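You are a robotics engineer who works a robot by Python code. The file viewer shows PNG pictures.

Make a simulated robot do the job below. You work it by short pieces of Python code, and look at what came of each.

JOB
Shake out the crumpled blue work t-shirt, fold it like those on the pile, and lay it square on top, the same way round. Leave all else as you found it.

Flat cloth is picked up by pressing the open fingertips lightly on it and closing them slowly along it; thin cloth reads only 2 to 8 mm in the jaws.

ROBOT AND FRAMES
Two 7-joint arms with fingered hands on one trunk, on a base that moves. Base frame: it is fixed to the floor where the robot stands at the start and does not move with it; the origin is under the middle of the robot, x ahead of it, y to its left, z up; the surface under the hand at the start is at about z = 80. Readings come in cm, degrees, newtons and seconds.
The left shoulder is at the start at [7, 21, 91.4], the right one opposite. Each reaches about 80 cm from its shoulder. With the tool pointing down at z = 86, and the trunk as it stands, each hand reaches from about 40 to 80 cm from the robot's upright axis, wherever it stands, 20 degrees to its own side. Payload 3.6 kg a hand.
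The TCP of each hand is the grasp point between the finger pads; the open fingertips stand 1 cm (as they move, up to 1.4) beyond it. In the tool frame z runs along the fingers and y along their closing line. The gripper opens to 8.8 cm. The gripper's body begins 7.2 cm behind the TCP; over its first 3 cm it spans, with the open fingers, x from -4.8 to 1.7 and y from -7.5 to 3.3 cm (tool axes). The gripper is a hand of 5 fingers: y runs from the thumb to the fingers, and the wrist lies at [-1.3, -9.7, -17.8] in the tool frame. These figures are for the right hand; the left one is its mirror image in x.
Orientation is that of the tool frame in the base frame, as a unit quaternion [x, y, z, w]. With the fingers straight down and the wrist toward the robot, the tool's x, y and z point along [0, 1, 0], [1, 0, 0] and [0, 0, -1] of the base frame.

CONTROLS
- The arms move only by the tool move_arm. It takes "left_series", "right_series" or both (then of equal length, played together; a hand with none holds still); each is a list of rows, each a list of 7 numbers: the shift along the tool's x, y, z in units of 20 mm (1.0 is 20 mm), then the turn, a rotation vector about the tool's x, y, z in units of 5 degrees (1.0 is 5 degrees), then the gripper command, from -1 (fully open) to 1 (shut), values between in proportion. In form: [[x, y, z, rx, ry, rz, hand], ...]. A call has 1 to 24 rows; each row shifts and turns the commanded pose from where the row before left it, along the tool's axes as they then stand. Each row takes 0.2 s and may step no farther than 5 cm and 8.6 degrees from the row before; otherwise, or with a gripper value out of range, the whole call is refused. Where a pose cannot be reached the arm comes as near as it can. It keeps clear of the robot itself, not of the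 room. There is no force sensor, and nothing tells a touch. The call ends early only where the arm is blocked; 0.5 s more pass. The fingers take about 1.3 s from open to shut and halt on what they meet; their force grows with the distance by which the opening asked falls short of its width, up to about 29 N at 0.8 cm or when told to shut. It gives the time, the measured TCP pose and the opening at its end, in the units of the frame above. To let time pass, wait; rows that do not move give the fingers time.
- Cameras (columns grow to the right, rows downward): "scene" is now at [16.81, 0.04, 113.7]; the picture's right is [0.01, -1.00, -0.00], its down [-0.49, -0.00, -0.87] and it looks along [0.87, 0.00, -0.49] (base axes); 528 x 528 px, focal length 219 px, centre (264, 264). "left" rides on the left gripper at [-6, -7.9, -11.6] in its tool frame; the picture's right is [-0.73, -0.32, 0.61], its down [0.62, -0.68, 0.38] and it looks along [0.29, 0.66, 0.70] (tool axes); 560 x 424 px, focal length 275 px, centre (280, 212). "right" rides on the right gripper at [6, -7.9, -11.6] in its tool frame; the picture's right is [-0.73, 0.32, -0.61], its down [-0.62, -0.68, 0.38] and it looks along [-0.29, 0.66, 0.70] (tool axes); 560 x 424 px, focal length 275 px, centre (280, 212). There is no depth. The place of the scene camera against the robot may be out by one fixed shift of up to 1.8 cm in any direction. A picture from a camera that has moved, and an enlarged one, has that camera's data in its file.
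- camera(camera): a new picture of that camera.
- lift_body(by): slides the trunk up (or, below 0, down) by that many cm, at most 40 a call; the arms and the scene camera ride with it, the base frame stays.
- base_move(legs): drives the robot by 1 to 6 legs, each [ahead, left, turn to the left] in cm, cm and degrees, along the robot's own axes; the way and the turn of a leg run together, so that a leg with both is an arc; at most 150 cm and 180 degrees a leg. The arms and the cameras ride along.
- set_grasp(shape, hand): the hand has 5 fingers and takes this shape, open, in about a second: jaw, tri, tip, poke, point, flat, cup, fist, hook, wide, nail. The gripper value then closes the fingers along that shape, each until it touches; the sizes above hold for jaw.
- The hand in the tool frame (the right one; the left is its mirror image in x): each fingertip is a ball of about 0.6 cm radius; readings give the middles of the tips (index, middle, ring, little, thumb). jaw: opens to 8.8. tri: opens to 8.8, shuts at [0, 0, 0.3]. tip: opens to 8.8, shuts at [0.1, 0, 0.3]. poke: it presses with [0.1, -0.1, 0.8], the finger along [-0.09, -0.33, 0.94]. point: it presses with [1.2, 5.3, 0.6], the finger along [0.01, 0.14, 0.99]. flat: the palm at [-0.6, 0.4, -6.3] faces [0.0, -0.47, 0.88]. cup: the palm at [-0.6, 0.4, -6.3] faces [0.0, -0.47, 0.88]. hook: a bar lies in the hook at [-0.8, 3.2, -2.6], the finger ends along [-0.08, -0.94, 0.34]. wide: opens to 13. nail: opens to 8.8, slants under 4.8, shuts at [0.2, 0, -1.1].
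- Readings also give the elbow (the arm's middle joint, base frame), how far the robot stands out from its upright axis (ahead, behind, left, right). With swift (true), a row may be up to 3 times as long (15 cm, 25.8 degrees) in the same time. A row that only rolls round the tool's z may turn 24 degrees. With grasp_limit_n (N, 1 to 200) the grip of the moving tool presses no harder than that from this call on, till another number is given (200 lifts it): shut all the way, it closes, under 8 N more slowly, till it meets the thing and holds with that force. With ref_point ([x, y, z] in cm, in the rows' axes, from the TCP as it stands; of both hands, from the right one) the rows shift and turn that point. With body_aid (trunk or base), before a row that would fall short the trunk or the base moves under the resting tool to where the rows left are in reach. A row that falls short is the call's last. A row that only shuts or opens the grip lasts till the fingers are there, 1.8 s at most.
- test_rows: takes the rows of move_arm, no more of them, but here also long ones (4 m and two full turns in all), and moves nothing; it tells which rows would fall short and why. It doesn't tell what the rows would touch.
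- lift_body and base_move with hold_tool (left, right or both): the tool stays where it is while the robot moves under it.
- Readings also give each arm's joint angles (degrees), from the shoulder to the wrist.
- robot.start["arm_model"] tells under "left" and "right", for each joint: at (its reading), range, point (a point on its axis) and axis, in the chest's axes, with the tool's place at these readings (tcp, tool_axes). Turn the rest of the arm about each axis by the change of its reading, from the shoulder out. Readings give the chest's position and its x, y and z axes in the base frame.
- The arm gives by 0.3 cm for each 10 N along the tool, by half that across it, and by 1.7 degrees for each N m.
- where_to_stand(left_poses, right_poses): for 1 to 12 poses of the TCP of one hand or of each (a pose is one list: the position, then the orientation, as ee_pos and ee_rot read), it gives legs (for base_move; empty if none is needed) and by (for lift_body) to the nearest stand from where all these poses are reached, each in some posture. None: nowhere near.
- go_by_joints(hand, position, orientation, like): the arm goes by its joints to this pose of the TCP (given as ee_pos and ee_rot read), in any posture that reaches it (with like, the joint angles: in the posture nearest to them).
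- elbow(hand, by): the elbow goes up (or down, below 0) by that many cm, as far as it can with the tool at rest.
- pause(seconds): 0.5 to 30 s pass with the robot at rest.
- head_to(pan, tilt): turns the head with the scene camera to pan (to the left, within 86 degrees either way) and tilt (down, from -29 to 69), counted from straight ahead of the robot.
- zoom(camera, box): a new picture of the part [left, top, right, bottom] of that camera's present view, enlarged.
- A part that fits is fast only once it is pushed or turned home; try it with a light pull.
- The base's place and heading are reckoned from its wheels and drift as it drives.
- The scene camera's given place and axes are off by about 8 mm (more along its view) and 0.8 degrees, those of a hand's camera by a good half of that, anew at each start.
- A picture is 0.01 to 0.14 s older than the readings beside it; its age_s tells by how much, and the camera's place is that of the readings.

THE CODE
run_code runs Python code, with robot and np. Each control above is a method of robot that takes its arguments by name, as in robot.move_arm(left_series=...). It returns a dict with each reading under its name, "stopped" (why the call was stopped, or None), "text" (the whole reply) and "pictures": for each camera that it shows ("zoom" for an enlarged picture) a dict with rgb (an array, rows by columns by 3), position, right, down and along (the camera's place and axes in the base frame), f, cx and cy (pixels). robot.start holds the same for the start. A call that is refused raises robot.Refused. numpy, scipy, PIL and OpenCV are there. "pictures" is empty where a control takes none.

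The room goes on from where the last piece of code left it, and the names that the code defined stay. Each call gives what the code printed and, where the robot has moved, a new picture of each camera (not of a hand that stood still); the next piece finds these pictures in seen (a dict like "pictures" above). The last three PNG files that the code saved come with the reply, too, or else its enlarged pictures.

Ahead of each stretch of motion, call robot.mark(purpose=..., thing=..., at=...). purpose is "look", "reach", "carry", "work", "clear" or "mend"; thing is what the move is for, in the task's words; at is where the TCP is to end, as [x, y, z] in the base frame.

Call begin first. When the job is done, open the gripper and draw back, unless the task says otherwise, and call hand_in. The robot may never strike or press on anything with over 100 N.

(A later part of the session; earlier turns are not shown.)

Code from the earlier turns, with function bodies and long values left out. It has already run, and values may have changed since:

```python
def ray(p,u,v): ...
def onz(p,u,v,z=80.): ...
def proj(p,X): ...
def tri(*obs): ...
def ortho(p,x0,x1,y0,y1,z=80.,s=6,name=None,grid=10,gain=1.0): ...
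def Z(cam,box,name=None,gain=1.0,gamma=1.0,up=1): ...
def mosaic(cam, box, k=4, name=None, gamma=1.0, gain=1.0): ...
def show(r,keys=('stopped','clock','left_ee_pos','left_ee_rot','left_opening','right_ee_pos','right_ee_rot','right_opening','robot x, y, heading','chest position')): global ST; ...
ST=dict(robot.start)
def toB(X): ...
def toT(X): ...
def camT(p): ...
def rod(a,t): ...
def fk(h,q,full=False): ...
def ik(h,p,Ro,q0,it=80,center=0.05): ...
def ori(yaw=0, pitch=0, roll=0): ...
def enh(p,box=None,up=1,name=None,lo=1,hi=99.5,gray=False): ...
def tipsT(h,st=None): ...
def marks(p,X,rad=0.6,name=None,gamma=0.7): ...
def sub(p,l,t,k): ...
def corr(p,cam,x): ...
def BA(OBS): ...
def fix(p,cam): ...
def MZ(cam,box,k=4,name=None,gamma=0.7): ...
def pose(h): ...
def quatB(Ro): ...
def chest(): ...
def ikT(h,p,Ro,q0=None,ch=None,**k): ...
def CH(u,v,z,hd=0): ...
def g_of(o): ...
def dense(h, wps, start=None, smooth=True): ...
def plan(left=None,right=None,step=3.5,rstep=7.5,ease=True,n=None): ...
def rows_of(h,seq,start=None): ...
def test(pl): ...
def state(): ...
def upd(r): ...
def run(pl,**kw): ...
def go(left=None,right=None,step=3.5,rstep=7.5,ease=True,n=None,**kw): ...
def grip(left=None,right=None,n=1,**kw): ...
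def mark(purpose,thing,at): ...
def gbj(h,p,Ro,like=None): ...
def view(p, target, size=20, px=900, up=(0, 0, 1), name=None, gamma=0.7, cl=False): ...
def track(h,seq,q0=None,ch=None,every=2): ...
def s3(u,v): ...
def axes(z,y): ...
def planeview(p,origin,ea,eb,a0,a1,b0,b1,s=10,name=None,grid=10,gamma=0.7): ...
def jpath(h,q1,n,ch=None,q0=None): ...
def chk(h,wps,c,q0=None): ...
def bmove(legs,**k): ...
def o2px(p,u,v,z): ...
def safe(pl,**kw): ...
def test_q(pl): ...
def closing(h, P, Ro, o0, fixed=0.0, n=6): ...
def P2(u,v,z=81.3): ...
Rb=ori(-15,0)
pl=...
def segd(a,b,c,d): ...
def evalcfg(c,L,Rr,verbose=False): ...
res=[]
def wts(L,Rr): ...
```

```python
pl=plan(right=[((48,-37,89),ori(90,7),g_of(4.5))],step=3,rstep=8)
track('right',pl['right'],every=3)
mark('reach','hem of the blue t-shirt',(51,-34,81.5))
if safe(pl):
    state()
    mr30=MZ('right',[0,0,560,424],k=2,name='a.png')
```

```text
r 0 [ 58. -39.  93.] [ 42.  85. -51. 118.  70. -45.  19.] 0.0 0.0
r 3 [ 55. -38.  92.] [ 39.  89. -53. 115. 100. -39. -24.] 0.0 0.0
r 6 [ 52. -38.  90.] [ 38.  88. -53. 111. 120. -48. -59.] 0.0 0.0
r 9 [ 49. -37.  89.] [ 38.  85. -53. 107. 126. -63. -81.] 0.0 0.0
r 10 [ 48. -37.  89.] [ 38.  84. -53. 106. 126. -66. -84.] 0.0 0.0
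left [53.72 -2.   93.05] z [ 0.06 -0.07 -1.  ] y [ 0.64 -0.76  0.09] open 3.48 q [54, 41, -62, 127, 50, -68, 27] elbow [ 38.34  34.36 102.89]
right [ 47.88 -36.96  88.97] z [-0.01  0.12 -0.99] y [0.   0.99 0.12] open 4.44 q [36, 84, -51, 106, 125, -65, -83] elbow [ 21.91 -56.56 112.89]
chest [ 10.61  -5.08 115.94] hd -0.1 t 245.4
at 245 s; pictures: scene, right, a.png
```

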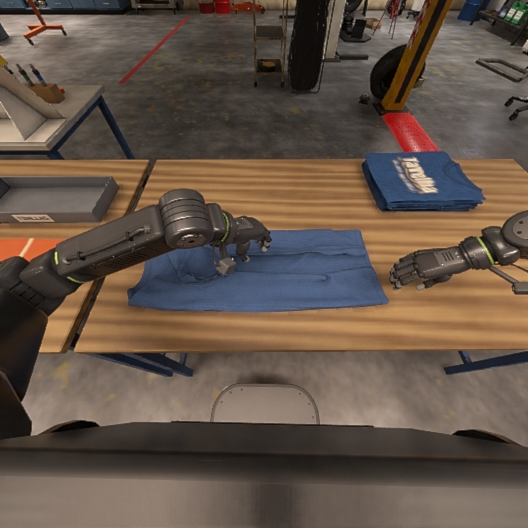

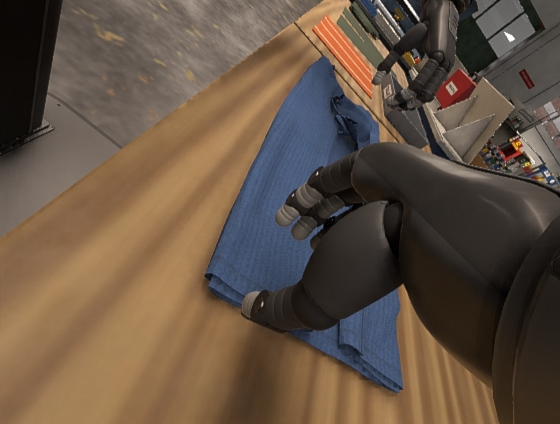

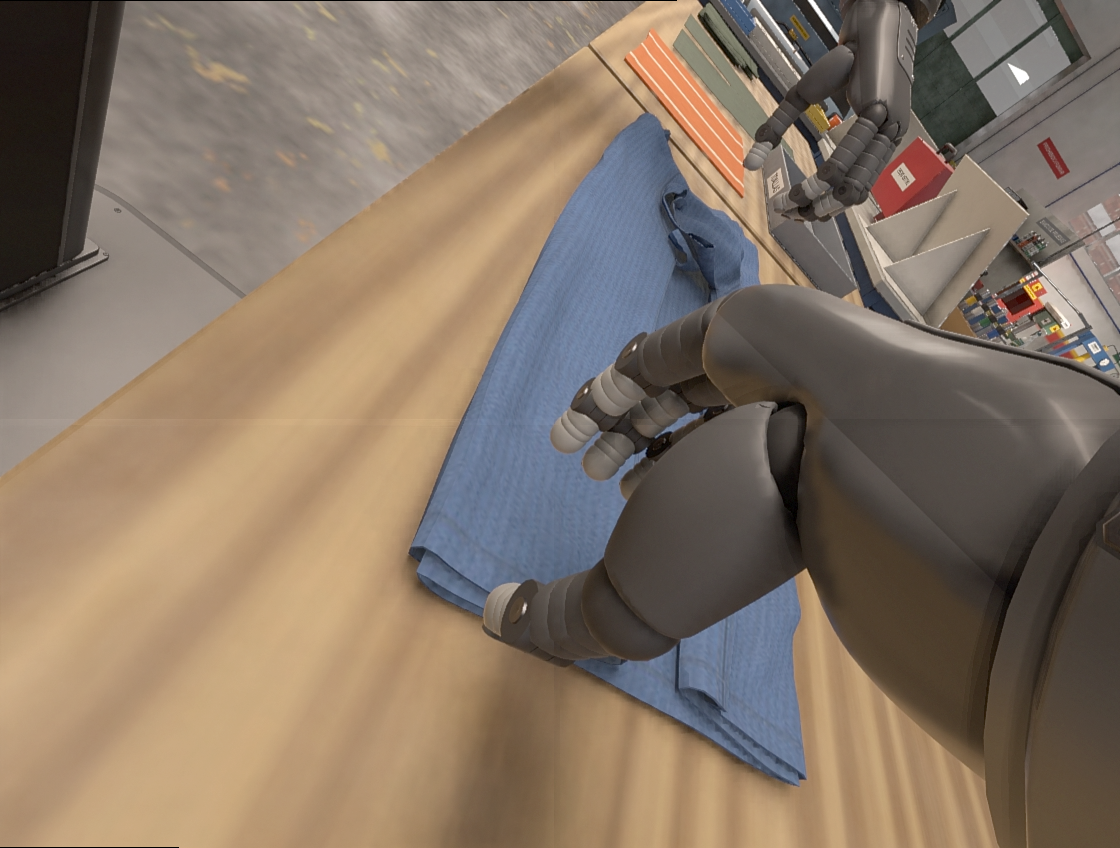

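```python
sc=fix(seen['scene'],'scene');cc=chest()[0]
for z in(15,20,25,30,35,40):
    print(z,'col foot L',(onz(mr30,84,250,z)-cc)[:2],'foot at img edge',(onz(mr30,0,292,z)-cc)[:2],'base edge',(onz(mr30,170,240,z)-cc)[:2],(onz(mr30,243,296,z)-cc)[:2],'head: base sides',(onz(sc,211,420,z)-cc)[:2],(onz(sc,319,420,z)-cc)[:2],(onz(sc,264,384,z)-cc)[:2])
for uv in [(124,0),(110,100),(90,230),(95,0)]:
    o,d=ray(mr30,*uv);print(uv,[(o+d*(cc[1]+w-o[1])/d[1]-cc*[1,1,0]).round(1) for w in(4,8,12)])
```

```text
15 col foot L [-12.84  17.37] foot at img edge [-12.41   4.28] base edge [-8.63 29.02] [ 5.02 29.09] head: base sides [ 8.04 24.24] [  8.33 -23.44] [22.16  0.95]
20 col foot L [-10.23  13.89] foot at img edge [-9.82  1.57] base edge [-6.26 24.85] [ 6.58 24.92] head: base sides [ 8.3  23.28] [  8.57 -22.4 ] [21.81  0.96]
25 col foot L [-7.61 10.41] foot at img edge [-7.23 -1.14] base edge [-3.9  20.68] [ 8.14 20.74] head: base sides [ 8.55 22.31] [  8.81 -21.35] [21.47  0.98]
30 col foot L [-5.    6.92] foot at img edge [-4.65 -3.85] base edge [-1.53 16.51] [ 9.69 16.56] head: base sides [ 8.8  21.35] [  9.05 -20.31] [21.13  1.  ]
35 col foot L [-2.39  3.44] foot at img edge [-2.06 -6.56] base edge [ 0.83 12.34] [11.25 12.39] head: base sides [ 9.05 20.39] [  9.29 -19.26] [20.78  1.02]
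40 col foot L [ 0.22 -0.04] foot at img edge [ 0.53 -9.27] base edge [3.19 8.17] [12.81  8.21] head: base sides [ 9.3  19.42] [  9.52 -18.22] [20.44  1.03]
(124, 0) [array([-2.8,  4. , 65.2]), array([-5.8,  8. , 62.2]), array([-8.8, 12. , 59.2])]
(110, 100) [array([-2.7,  4. , 55.5]), array([-5.6,  8. , 51.6]), array([-8.6, 12. , 47.8])]
(90, 230) [array([-2.5,  4. , 37.9]), array([-5.5,  8. , 32.5]), array([-8.5, 12. , 27.1])]
(95, 0) [array([-5. ,  4. , 63.2]), array([-8.2,  8. , 60. ]), array([-11.4,  12. ,  56.8])]
at 245 s; pictures: none, as the robot has not moved
```

```python
res=[]
L=[((100,-43,117),ori(-65,20,15)),((101,-58,103),ori(-70,10,15)),((102,-73,89),ori(-75,5,15))]
Rr=[((84,-44,117),ori(65,20,-10)),((85,-59,103),ori(70,20,-10)),((86,-74,89),ori(70,20,-10))]
for bv in(-50,-56,-62):
  for hd in(0,-10,-20):
    for bz in(116,124):
      res.append((evalcfg(CH(33,bv,bz,hd),L,Rr),bv,hd,bz))
for r_ in sorted(res,key=lambda x:(x[0][0],-x[0][2]))[:10]:print([float(x) for x in r_[0]],r_[1:])
print('fold, start')
for bu,bv in((10,-20),(14,-20),(14,-16)):
    print(bu,bv,evalcfg(CH(bu,bv,116),[((66.8,-32,81.2),ori(-85,-5)),((66.5,-28,95),ori(-85,0)),((66,-16,105),ori(-80,0,5))],[((51,-33.5,81.2),ori(90,7)),((50.7,-29.5,95),ori(88,10)),((50.2,-17,105),ori(85,15))]))
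for bu,bv in((10,10),(14,10),(14,14)):
    print(bu,bv,evalcfg(CH(bu,bv,116),[((66,10,105),ori(-80,0,5)),((64.8,25,85),ori(-80,5)),((65,28,81.2),ori(-80,5))],[((50.2,9,105),ori(85,15)),((49,24.5,85),ori(88,5)),((49,28,81.2),ori(88,-5))]))
```

```text
[0.0, 14.9, 64.0, 68.0] (-62, -20, 116)
[0.0, 14.9, 54.0, 57.0] (-62, -20, 124)
[0.0, 14.9, 53.0, 64.0] (-56, -20, 116)
[0.0, 14.9, 45.0, 67.0] (-62, -10, 116)
[0.0, 14.9, 40.0, 54.0] (-56, -20, 124)
[0.0, 14.9, 33.0, 62.0] (-50, -20, 116)
[0.0, 14.9, 27.0, 60.0] (-62, -10, 124)
[0.0, 14.9, 19.0, 64.0] (-56, -10, 116)
[1.4, 14.2, 3.0, 58.0] (-50, -20, 124)
[1.8, 13.8, 2.0, 68.0] (-62, 0, 116)
fold, start
10 -20 (np.float64(0.0), np.float64(15.8), 36, 65)
14 -20 (np.float64(0.0), np.float64(15.8), 57, 63)
14 -16 (np.float64(0.0), np.float64(15.8), 47, 62)
10 10 (np.float64(0.0), np.float64(15.8), 73, 66)
14 10 (np.float64(0.0), np.float64(15.8), 86, 64)
14 14 (np.float64(0.0), np.float64(15.8), 87, 63)
at 245 s; pictures: none, as the robot has not moved
```

```python
mark('reach','hem of the blue t-shirt',(66.8,-32,81.2))
bmove([[3.5,-14,0]],hold_tool='right');state()
RLa=ori(-87,-6);RRa=ori(92,6)
pl=plan(left=[((66.5,-31.7,85.5),RLa,g_of(4.8))],right=[((51,-33.5,85.5),RRa,g_of(4.8))],step=3)
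if safe(pl):
    state()
    ml31=MZ('left',[200,100,560,424],k=2,name='a.png');mr31=MZ('right',[0,100,360,424],k=2,name='b.png')
```

```text
base [ 13.52 -19.41] dt 3.5 
left [ 57.33 -16.04  92.91] z [ 0.06 -0.07 -1.  ] y [ 0.64 -0.76  0.09] open 3.48 q [54, 41, -62, 127, 50, -68, 27] elbow [ 41.78  20.15 102.18]
right [ 47.88 -36.91  89.  ] z [-0.    0.12 -0.99] y [0.   0.99 0.12] open 4.44 q [41, 74, -57, 128, 104, -53, -52] elbow [ 28.62 -69.1  109.  ]
chest [ 13.98 -19.23 115.9 ] hd -0.2 t 248.9
left [ 66.42 -31.91  85.62] z [-0.01  0.1  -0.99] y [ 0.05 -0.99 -0.1 ] open 4.7 q [65, 0, -71, 63, 76, -66, -32] elbow [ 49.05  -0.66 104.05]
right [ 50.96 -33.42  85.49] z [-0.    0.1  -0.99] y [-0.03  0.99  0.1 ] open 4.7 q [42, 62, -61, 120, 96, -56, -49] elbow [ 32.49 -66.21 104.7 ]
chest [ 14.11 -19.2  115.9 ] hd -0.2 t 251.2
at 251 s; pictures: scene, right, left, a.png, b.png
```

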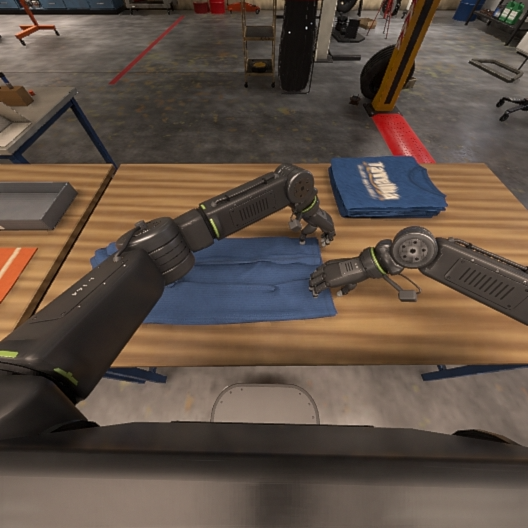

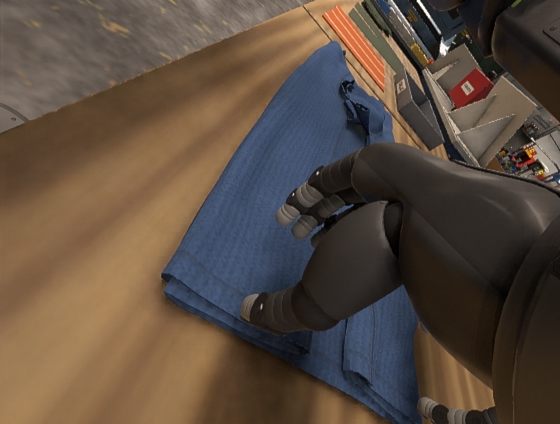

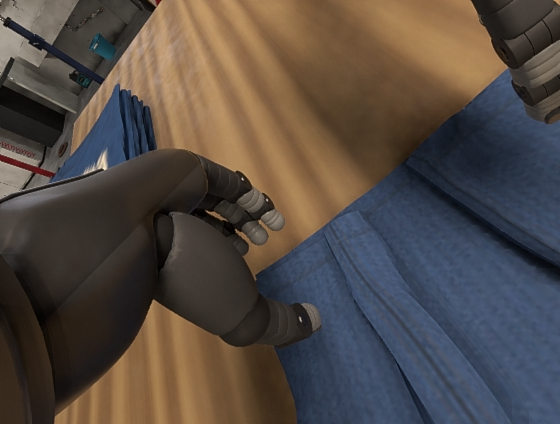

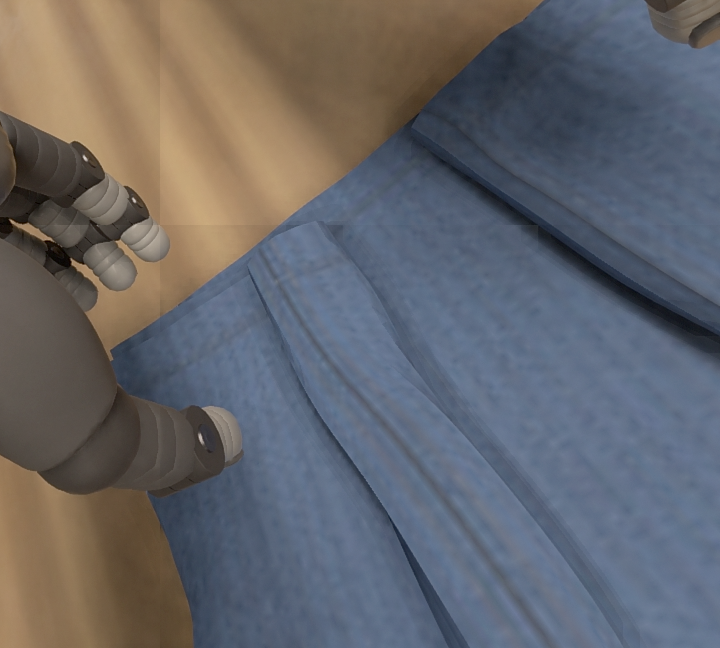

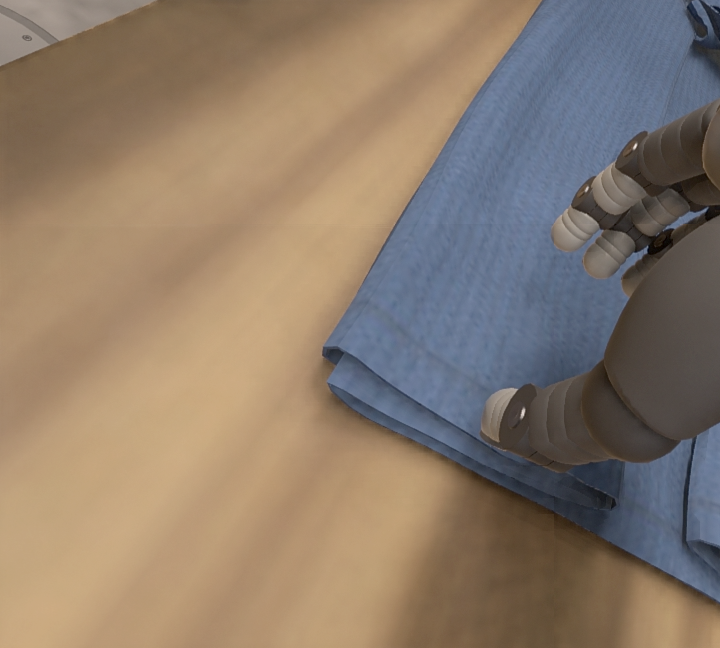

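```python
for uv in [(112,348),(190,300),(270,235),(340,185),(520,22)]: print('L',onz(ml31,*uv,80.8))
for uv in [(330,388),(420,440),(520,492),(600,535),(715,598)]: print('R',onz(mr31,*uv,80.3))
print('R top',onz(mr31,323,350,81.3),onz(mr31,480,440,81.3))
print(tipsT('left'),tipsT('right'))
```

```text
L [ 71.55 -34.78  80.8 ]
L [ 67.61 -34.49  80.8 ]
L [ 63.79 -34.73  80.8 ]
L [ 60.9  -34.71  80.8 ]
L [ 53.9  -35.62  80.8 ]
R [ 47.84 -36.53  80.3 ]
R [ 50.94 -36.3   80.3 ]
R [ 54.82 -35.86  80.3 ]
R [ 58.42 -35.48  80.3 ]
R [ 64.59 -34.88  80.3 ]
R top [ 46.94 -36.23  81.3 ] [ 52.3  -35.72  81.3 ]
[[ 66.07 -34.87  85.02]
 [ 67.49 -34.9   85.05]
 [ 69.   -34.79  85.38]
 [ 70.14 -35.02  86.28]
 [ 66.21 -28.78  85.68]] [[ 50.4  -30.48  85.47]
 [ 51.74 -30.52  85.48]
 [ 53.14 -30.3   85.82]
 [ 54.47 -30.15  86.86]
 [ 51.09 -36.32  84.95]]
at 251 s; pictures: none, as the robot has not moved
```

```python
PLa=np.array([66.6,-32.8,81.35]);PRa=np.array([51.0,-34.6,81.35])
pl=plan(left=[(PLa+(0,0,1.5),RLa,g_of(4.2)),(PLa,RLa,None)],right=[(PRa+(0,0,1.5),RRa,g_of(4.2)),(PRa,RRa,None)],step=2)
def flatz(seq,z0,z1): return [(np.r_[p[:2],z],Ro,g) for (p,Ro,g),z in zip(seq,np.linspace(z0,z1,len(seq)))]
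pl['left']+=flatz(closing('left',PLa,RLa,4.2,0.6),81.3,81.1);pl['right']+=flatz(closing('right',PRa,RRa,4.2,-0.6),81.3,81.1)
if safe(pl,grasp_limit_n=16):
    state();print(ST['left_fingertips'],ST['right_fingertips'])
    a=MZ('left',[200,130,480,380],k=3); view(a,pose('left')[0],13,px=700,name='a.png')
    a=MZ('right',[80,130,360,380],k=3); view(a,pose('right')[0],13,px=700,name='b.png');
```

```text
left [ 66.73 -31.58  81.15] z [-0.01  0.11 -0.99] y [ 0.05 -0.99 -0.11] open 0.62 q [67, 0, -82, 57, 84, -57, -35] elbow [ 49.53  -0.93 104.36]
right [ 50.98 -33.7   81.37] z [-0.    0.1  -0.99] y [-0.03  0.99  0.1 ] open 0.51 q [38, 60, -62, 115, 94, -52, -55] elbow [ 32.03 -65.84 102.94]
chest [ 14.06 -19.17 115.88] hd -0.2 t 254.4
[[-0.58, 0.78, 0.32], [0.89, 0.79, 0.24], [2.29, 0.54, 0.04], [3.59, 0.63, -0.98], [-0.11, -0.55, 0.08]] [[0.64, 0.69, 0.3], [-0.86, 0.88, 0.19], [-2.24, 0.46, 0.06], [-3.63, 0.46, -0.98], [0.02, -0.72, 0.13]]
at 254 s; pictures: scene, right, left, a.png, b.png
```

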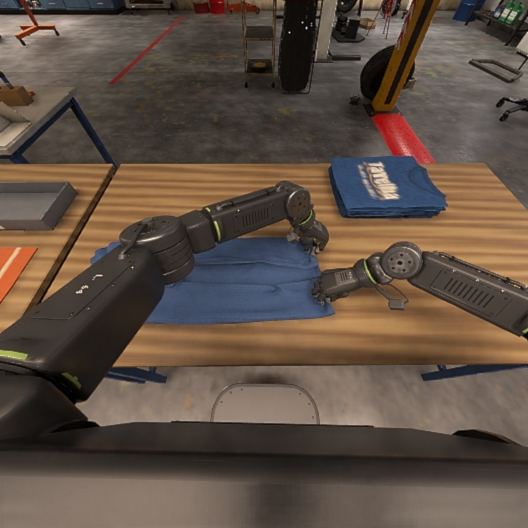

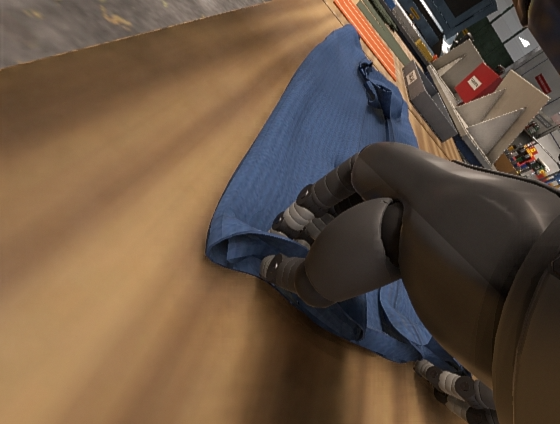

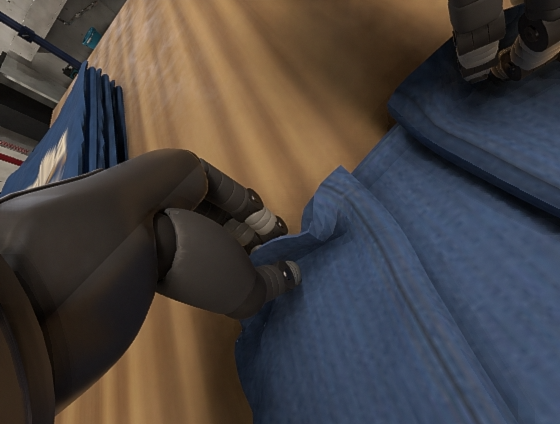

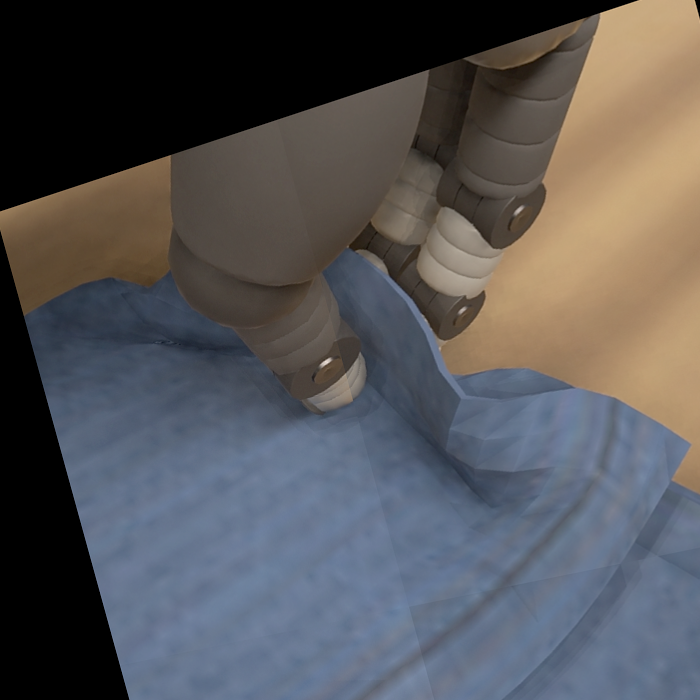

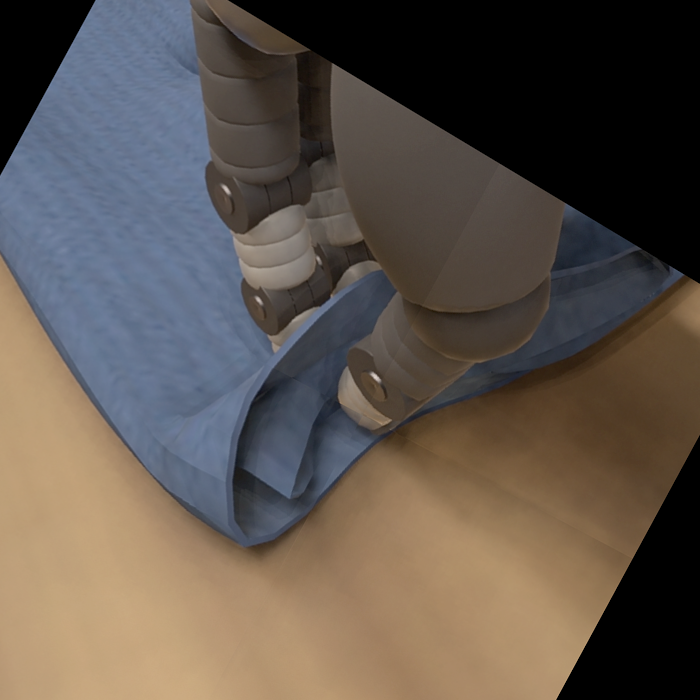

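```python
mark('work','blue t-shirt: fold the hem over to the collar',(66.6,-30.5,87))
pL,pR=pose('left')[0],pose('right')[0]
if safe(plan(left=[((66.7,-30.8,87),ori(-86,-3),1)],right=[((51,-32.6,87),ori(91,8),1)],step=2)):
    state()
    a=MZ('left',[200,0,560,424],k=2,name='a.png');a=MZ('right',[80,130,480,424],k=2,name='b.png')
    a=MZ('scene',[270,215,370,335],k=7);enh(a,name='c.png')
```

```text
left [ 66.48 -30.79  86.98] z [-0.01  0.05 -1.  ] y [ 0.07 -1.   -0.05] open 0.3 q [70, 6, -79, 68, 85, -60, -29] elbow [ 50.11   2.05 106.26]
right [ 50.98 -32.74  86.71] z [-0.    0.14 -0.99] y [-0.03  0.99  0.14] open 0.05 q [42, 62, -59, 121, 97, -55, -48] elbow [ 32.69 -66.22 104.75]
chest [ 14.11 -19.2  115.87] hd -0.2 t 255.8
at 256 s; pictures: scene, right, left, a.png, b.png, c.png
```

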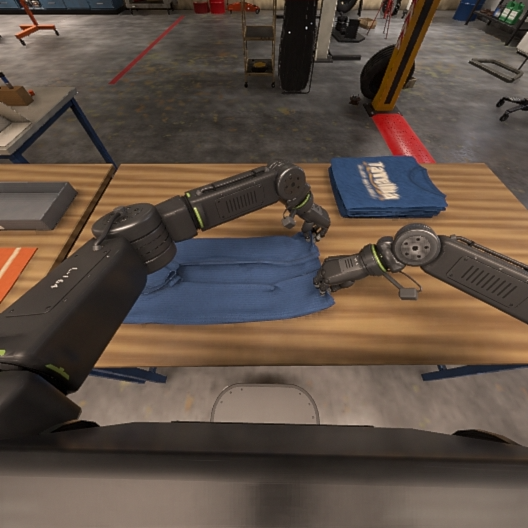

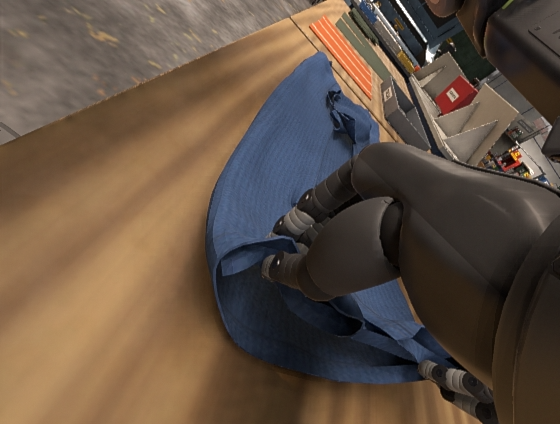

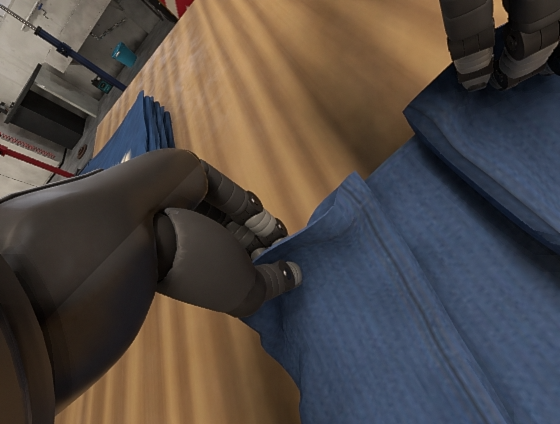

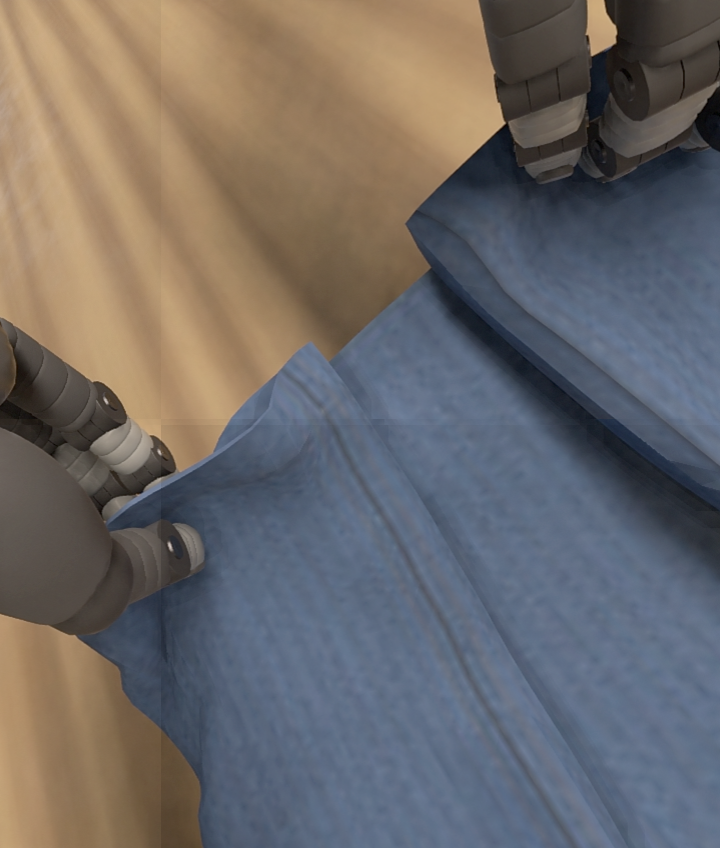

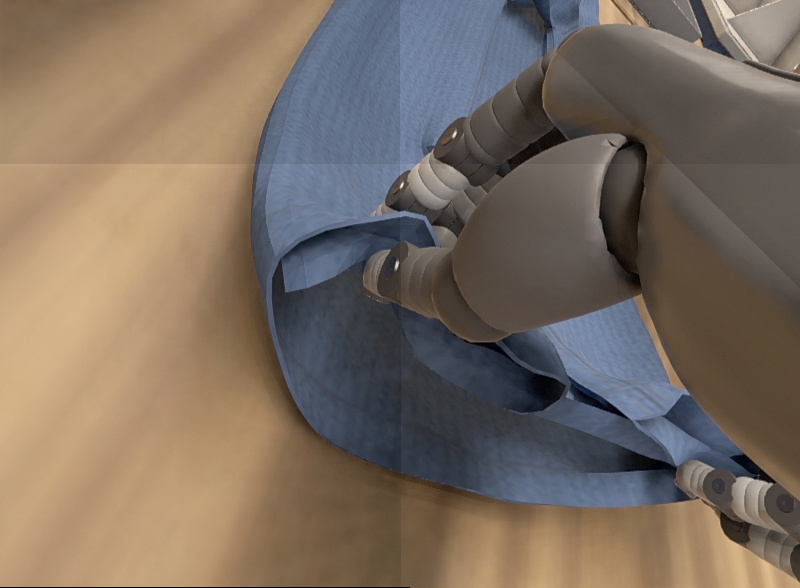

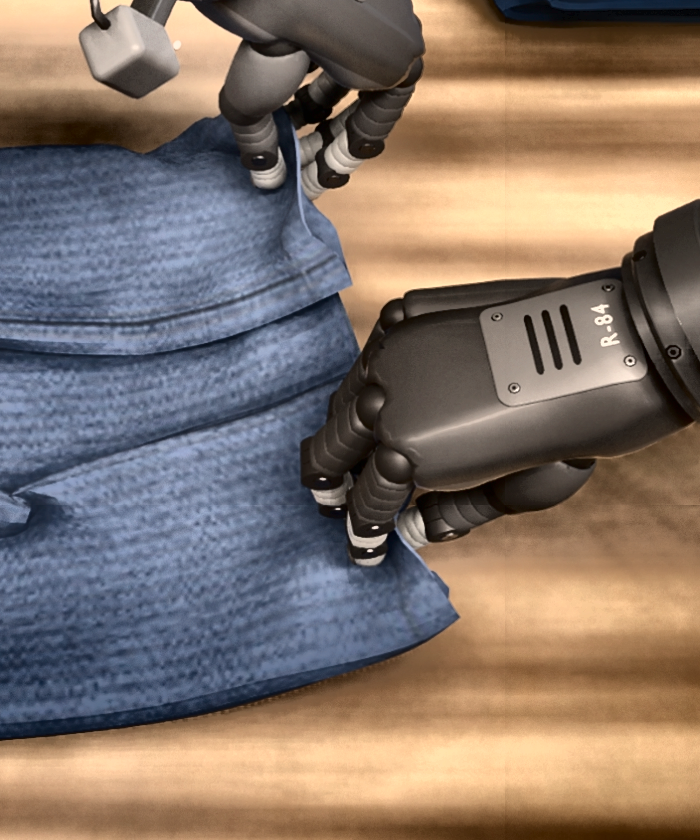

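```python
mark('mend','hem of the blue t-shirt',(69,-32.5,81.3))
pl=plan(left=[((66.7,-31.8,82.3),RLa,1)],right=[((51,-33.8,82.3),RRa,1)],step=2)
for h,p,Ro in(('left',np.array([66.7,-31.8,82.3]),RLa),('right',np.array([51,-33.8,82.3]),RRa)):
    pl[h]+=[(p+(0,-.5,0),Ro,0.6),(p+(0,-1.3,0),Ro,0.35),(p+(0,-2.5,0),Ro,0.3),(p+(0,-3.7,.3),Ro,0.3),(p+(0,-4.2,2),Ro,0.2)]
if safe(pl):
    RLa=ori(-45,-10);RRa=ori(42,12)
    safe(plan(left=[((68.6,-33.5,86),RLa,g_of(5))],right=[((49,-34.8,86),RRa,g_of(5))],step=3,rstep=8));state()
    ml32=MZ('left',[200,100,560,424],k=2,name='a.png');mr32=MZ('right',[0,100,360,424],k=2,name='b.png')
    a=MZ('scene',[270,215,370,335],k=7);enh(a,name='c.png')
```

```text
left [ 68.58 -33.58  85.81] z [-0.12  0.12 -0.99] y [ 0.7  -0.69 -0.17] open 4.89 q [77, -2, -90, 63, 66, -59, 25] elbow [ 50.65  -2.67 109.37]
right [ 49.   -34.78  86.02] z [ 0.15  0.14 -0.98] y [0.72 0.66 0.21] open 4.85 q [20, 75, -54, 143, 27, -38, 37] elbow [ 25.64 -69.11 107.22]
chest [ 14.07 -19.24 115.92] hd -0.2 t 261.1
at 261 s; pictures: scene, right, left, a.png, b.png, c.png
```

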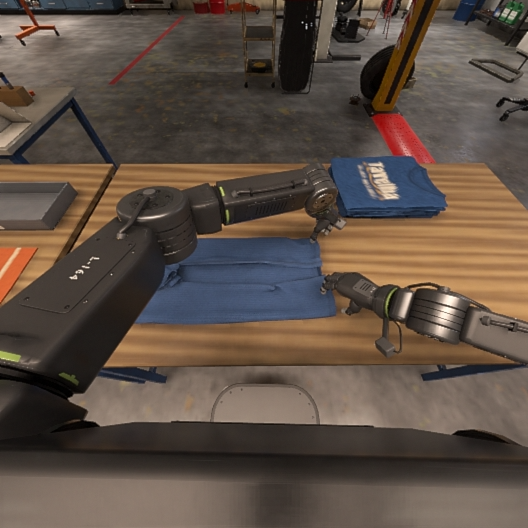

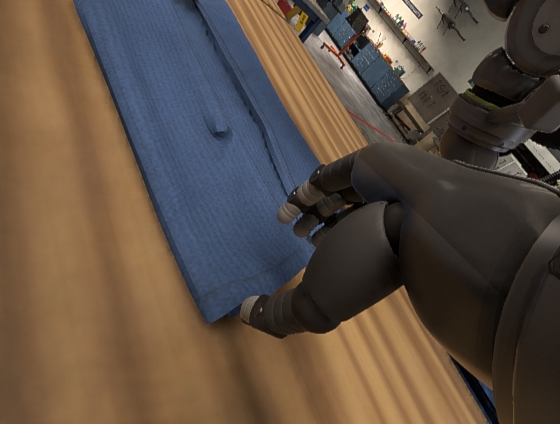

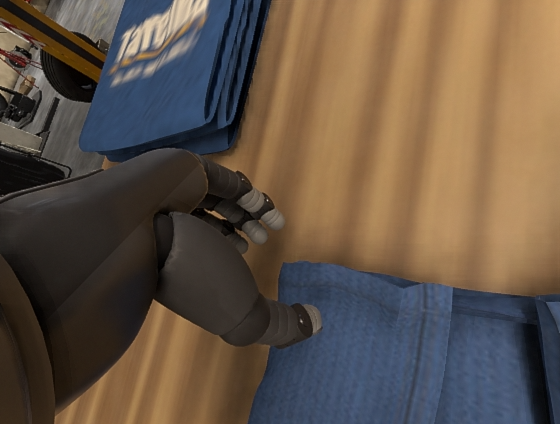

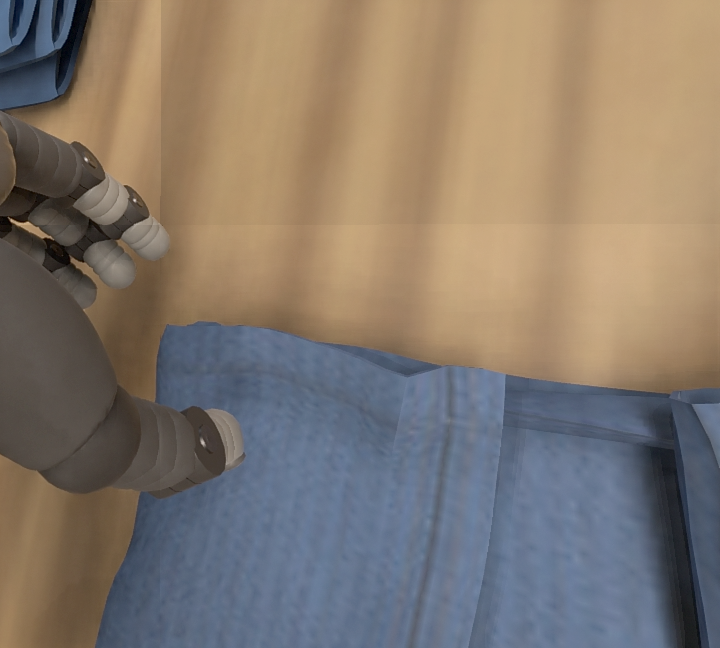

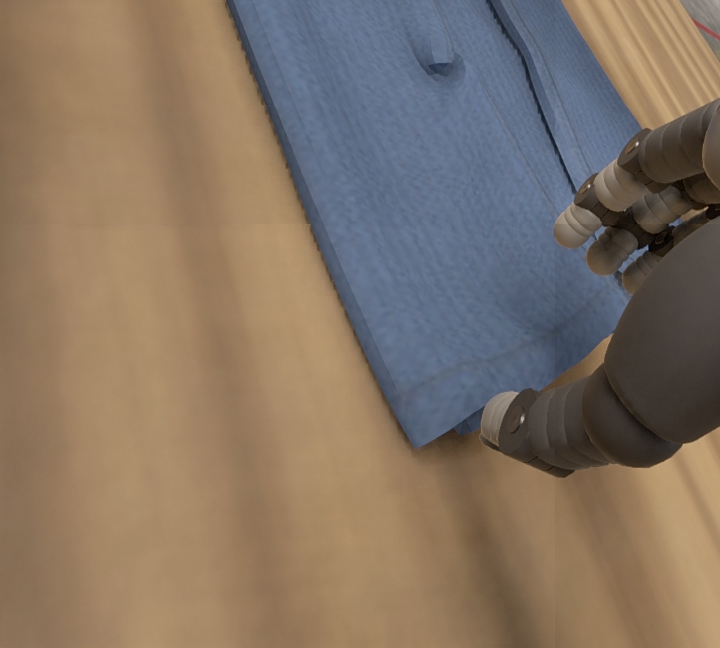

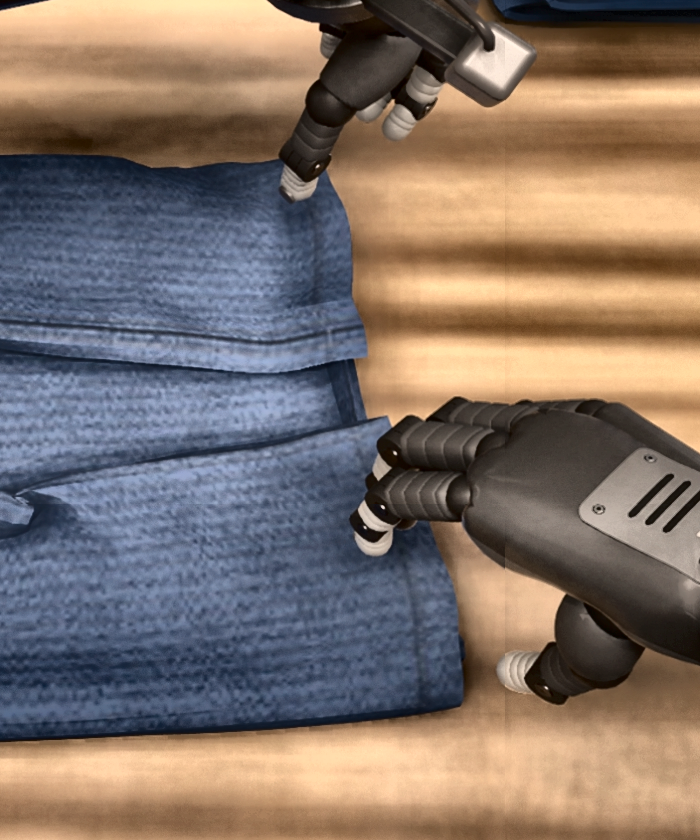

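```python
cl=onz(ml32,163,327,81.0);cr=onz(mr32,417,448,80.6);print(cl,cr,onz(ml32,140,500,80.8),onz(mr32,350,320,80.5))
PLa=np.r_[cl[:2]+[-1.2,2.3],81.45];PRa=np.r_[cr[:2]+[1.0,3.2],81.45];print(PLa,PRa)
pl=plan(left=[(PLa+(0,0,1.5),RLa,None),(PLa,RLa,None)],right=[(PRa+(0,0,1.5),RRa,None),(PRa,RRa,None)],step=2)
if safe(pl):
    state();print(tipsT('left'),tipsT('right'))
    a=MZ('left',[200,130,480,380],k=3); view(a,pose('left')[0],13,px=700,name='a.png')
    a=MZ('right',[80,130,360,380],k=3); view(a,pose('right')[0],13,px=700,name='b.png');
```

```text
[ 72.03 -33.66  81.  ] [ 47.13 -36.5   80.6 ] [ 71.6  -27.56  80.8 ] [ 46.39 -32.18  80.5 ]
[ 70.83 -31.36  81.45] [ 48.13 -33.3   81.45]
left [ 70.68 -31.4   81.56] z [-0.12  0.12 -0.98] y [ 0.7  -0.69 -0.18] open 4.89 q [72, -2, -90, 55, 67, -54, 17] elbow [ 49.85  -2.83 106.65]
right [ 48.14 -33.29  81.54] z [ 0.16  0.14 -0.98] y [0.73 0.65 0.21] open 4.85 q [13, 68, -56, 139, 15, -38, 39] elbow [ 25.24 -67.76 103.36]
chest [ 13.86 -19.23 115.92] hd -0.2 t 262.6
[[ 72.45 -33.84  80.58]
 [ 73.45 -32.88  80.67]
 [ 74.52 -31.88  81.01]
 [ 75.64 -31.3   81.93]
 [ 68.47 -29.24  81.83]] [[ 50.09 -30.85  81.91]
 [ 51.12 -32.    81.87]
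 [ 51.9  -32.96  82.18]
 [ 52.79 -33.9   83.22]
 [ 46.06 -35.39  80.68]]
at 263 s; pictures: scene, right, left, a.png, b.png
```

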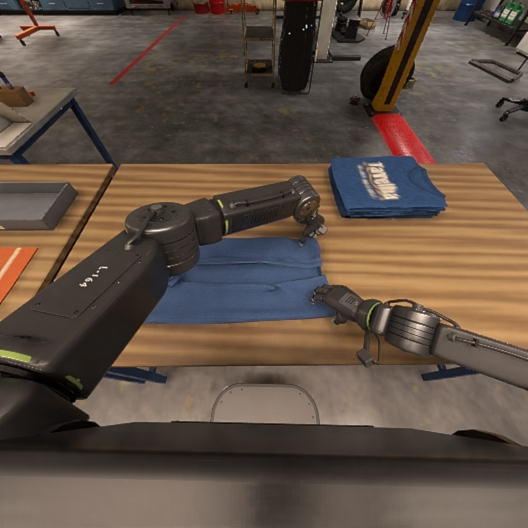

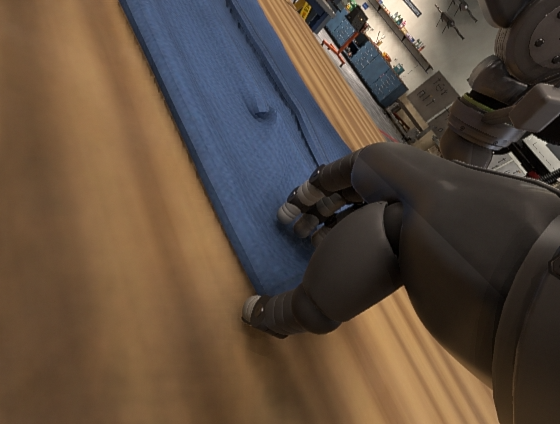

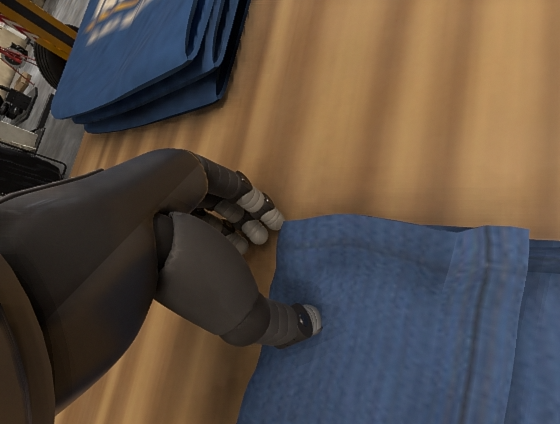

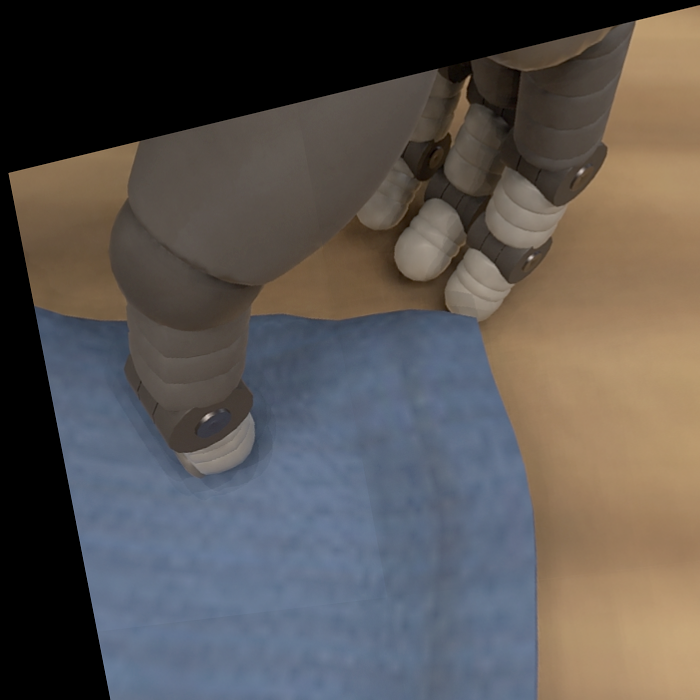

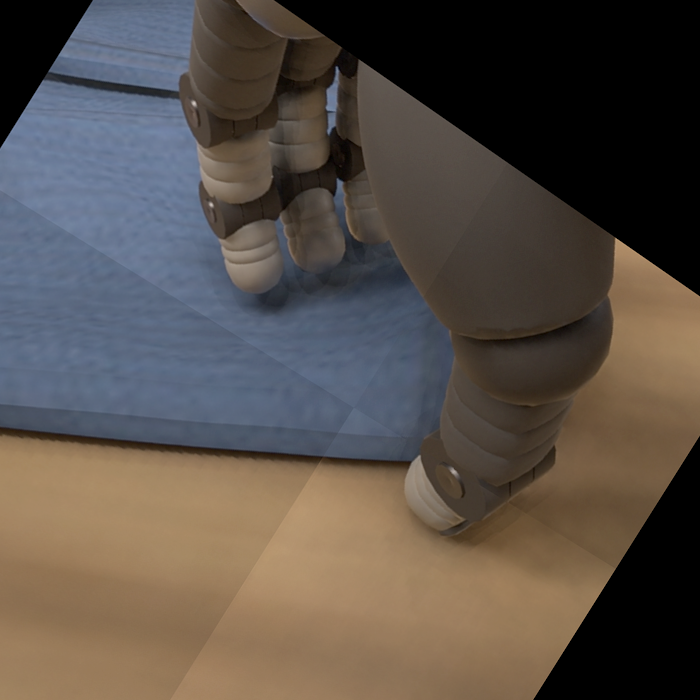

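```python
pl={'left':flatz(closing('left',PLa,RLa,5,0.5,7),81.3,80.9),'right':flatz(closing('right',PRa,RRa,5,-0.5,7),81.25,80.9)}
if safe(pl,grasp_limit_n=16):
    print(ST['left_opening'],ST['right_opening'],pose('left')[0],pose('right')[0])
    mark('work','blue t-shirt: fold the hem over to the collar',(69.5,-29.5,87))
    pL,pR=pose('left')[0],pose('right')[0]
    safe(plan(left=[(np.r_[pL[0],pL[1]+1,87],ori(-55,-5),1)],right=[(np.r_[pR[0]-.3,pR[1]+1,87],ori(58,8),1)],step=2));state()
    a=MZ('left',[200,0,560,424],k=2,name='a.png');a=MZ('right',[80,130,480,424],k=2,name='b.png')
    a=MZ('scene',[270,215,370,335],k=7);enh(a,name='c.png')
```

```text
0.72 1.01 [ 70.02 -30.51  81.15] [ 48.8  -32.55  81.09]
right off by [ 0.16 -0.01 -0.43]
left [ 70.09 -29.57  86.92] z [-0.05  0.07 -1.  ] y [ 0.57 -0.81 -0.09] open 0.37 q [76, 6, -88, 69, 71, -53, 11] elbow [ 50.68   2.81 108.5 ]
right [ 48.66 -31.55  86.57] z [ 0.06  0.12 -0.99] y [0.52 0.84 0.13] open 0.69 q [34, 68, -62, 140, 51, -43, 12] elbow [ 29.25 -68.   105.6 ]
chest [ 13.99 -19.24 115.92] hd -0.2 t 266.7
at 267 s; pictures: scene, right, left, a.png, b.png, c.png
```

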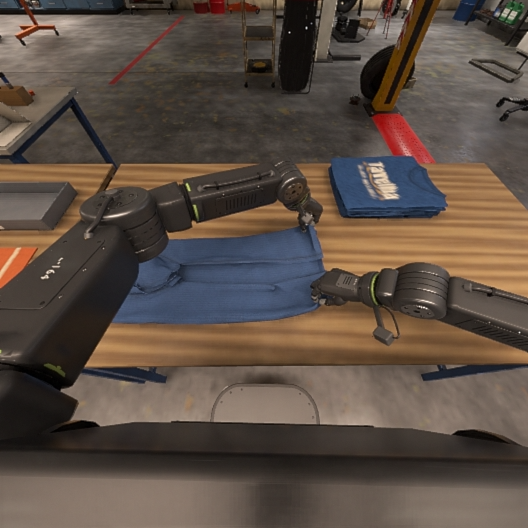

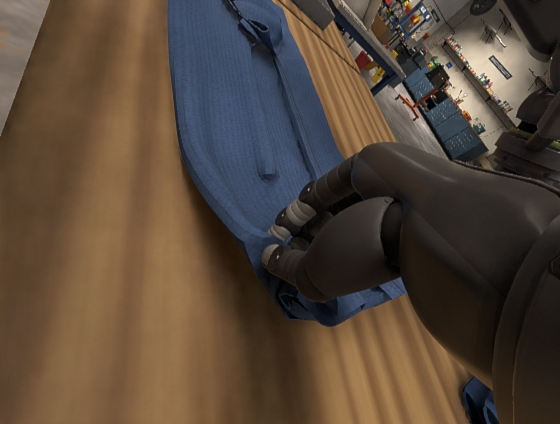

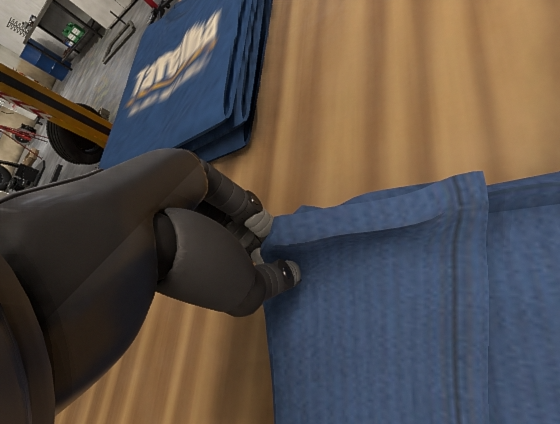

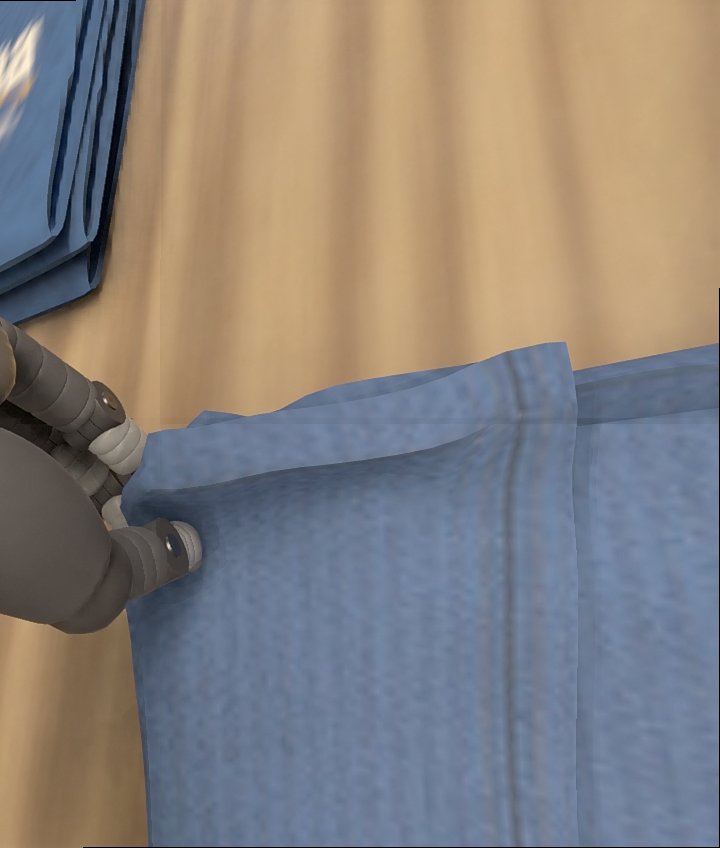

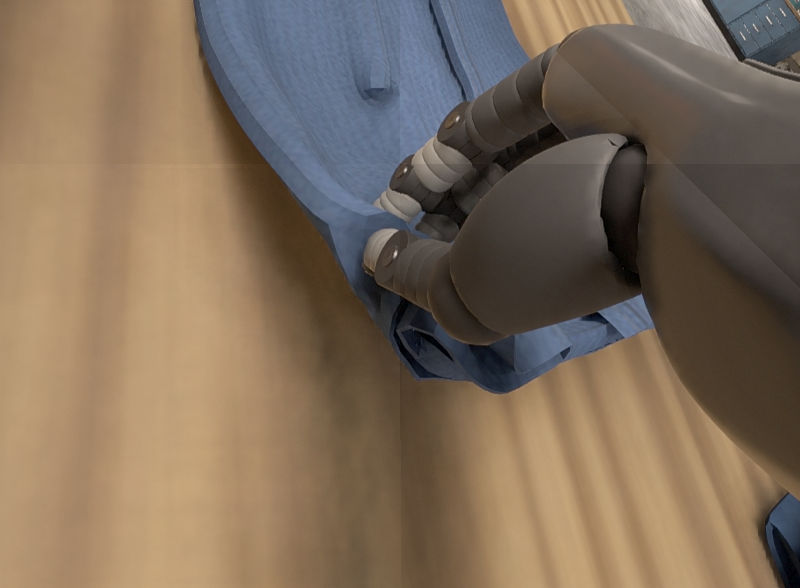

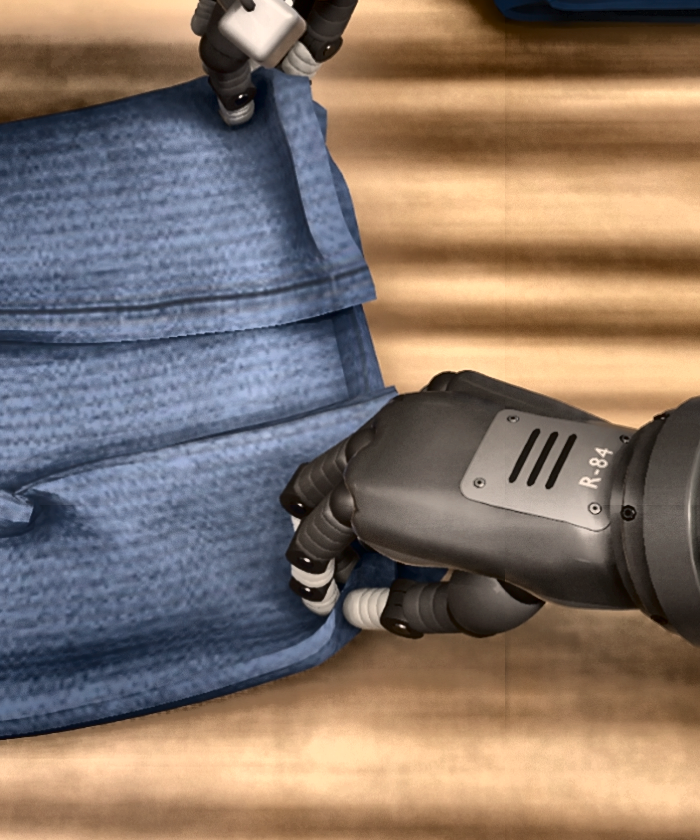

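```python
mark('work','blue t-shirt: fold the hem over to the collar',(67.8,25,85))
pl=plan(left=[((69.8,-24,96),ori(-70,0,3),1),((69.3,-14,101),ori(-82,0,5),1)],right=[((48.3,-25.5,96),ori(78,5),1),((47.8,-15,101),ori(90,5),1)],step=2.5)
if safe(pl):
    bmove([[0,27,0]]);state()
    a=MZ('scene',[100,150,400,380],k=3,name='a.png')
```

```text
base [14.08  8.19] dt 2.0 
left [ 69.51  12.66 100.99] z [ 0.08  0.01 -1.  ] y [ 0.13 -0.99 -0.  ] open 0.33 q [82, 33, -73, 87, 98, -67, -32] elbow [ 48.18  43.62 113.4 ]
right [ 47.92  11.94 101.11] z [ 0.01  0.09 -1.  ] y [0.   1.   0.09] open 0.45 q [71, 30, -66, 128, 82, -68, 3] elbow [ 47.03 -26.36 107.82]
chest [ 14.19   7.89 115.84] hd -0.3 t 272.2
at 273 s; pictures: scene, right, left, a.png
```

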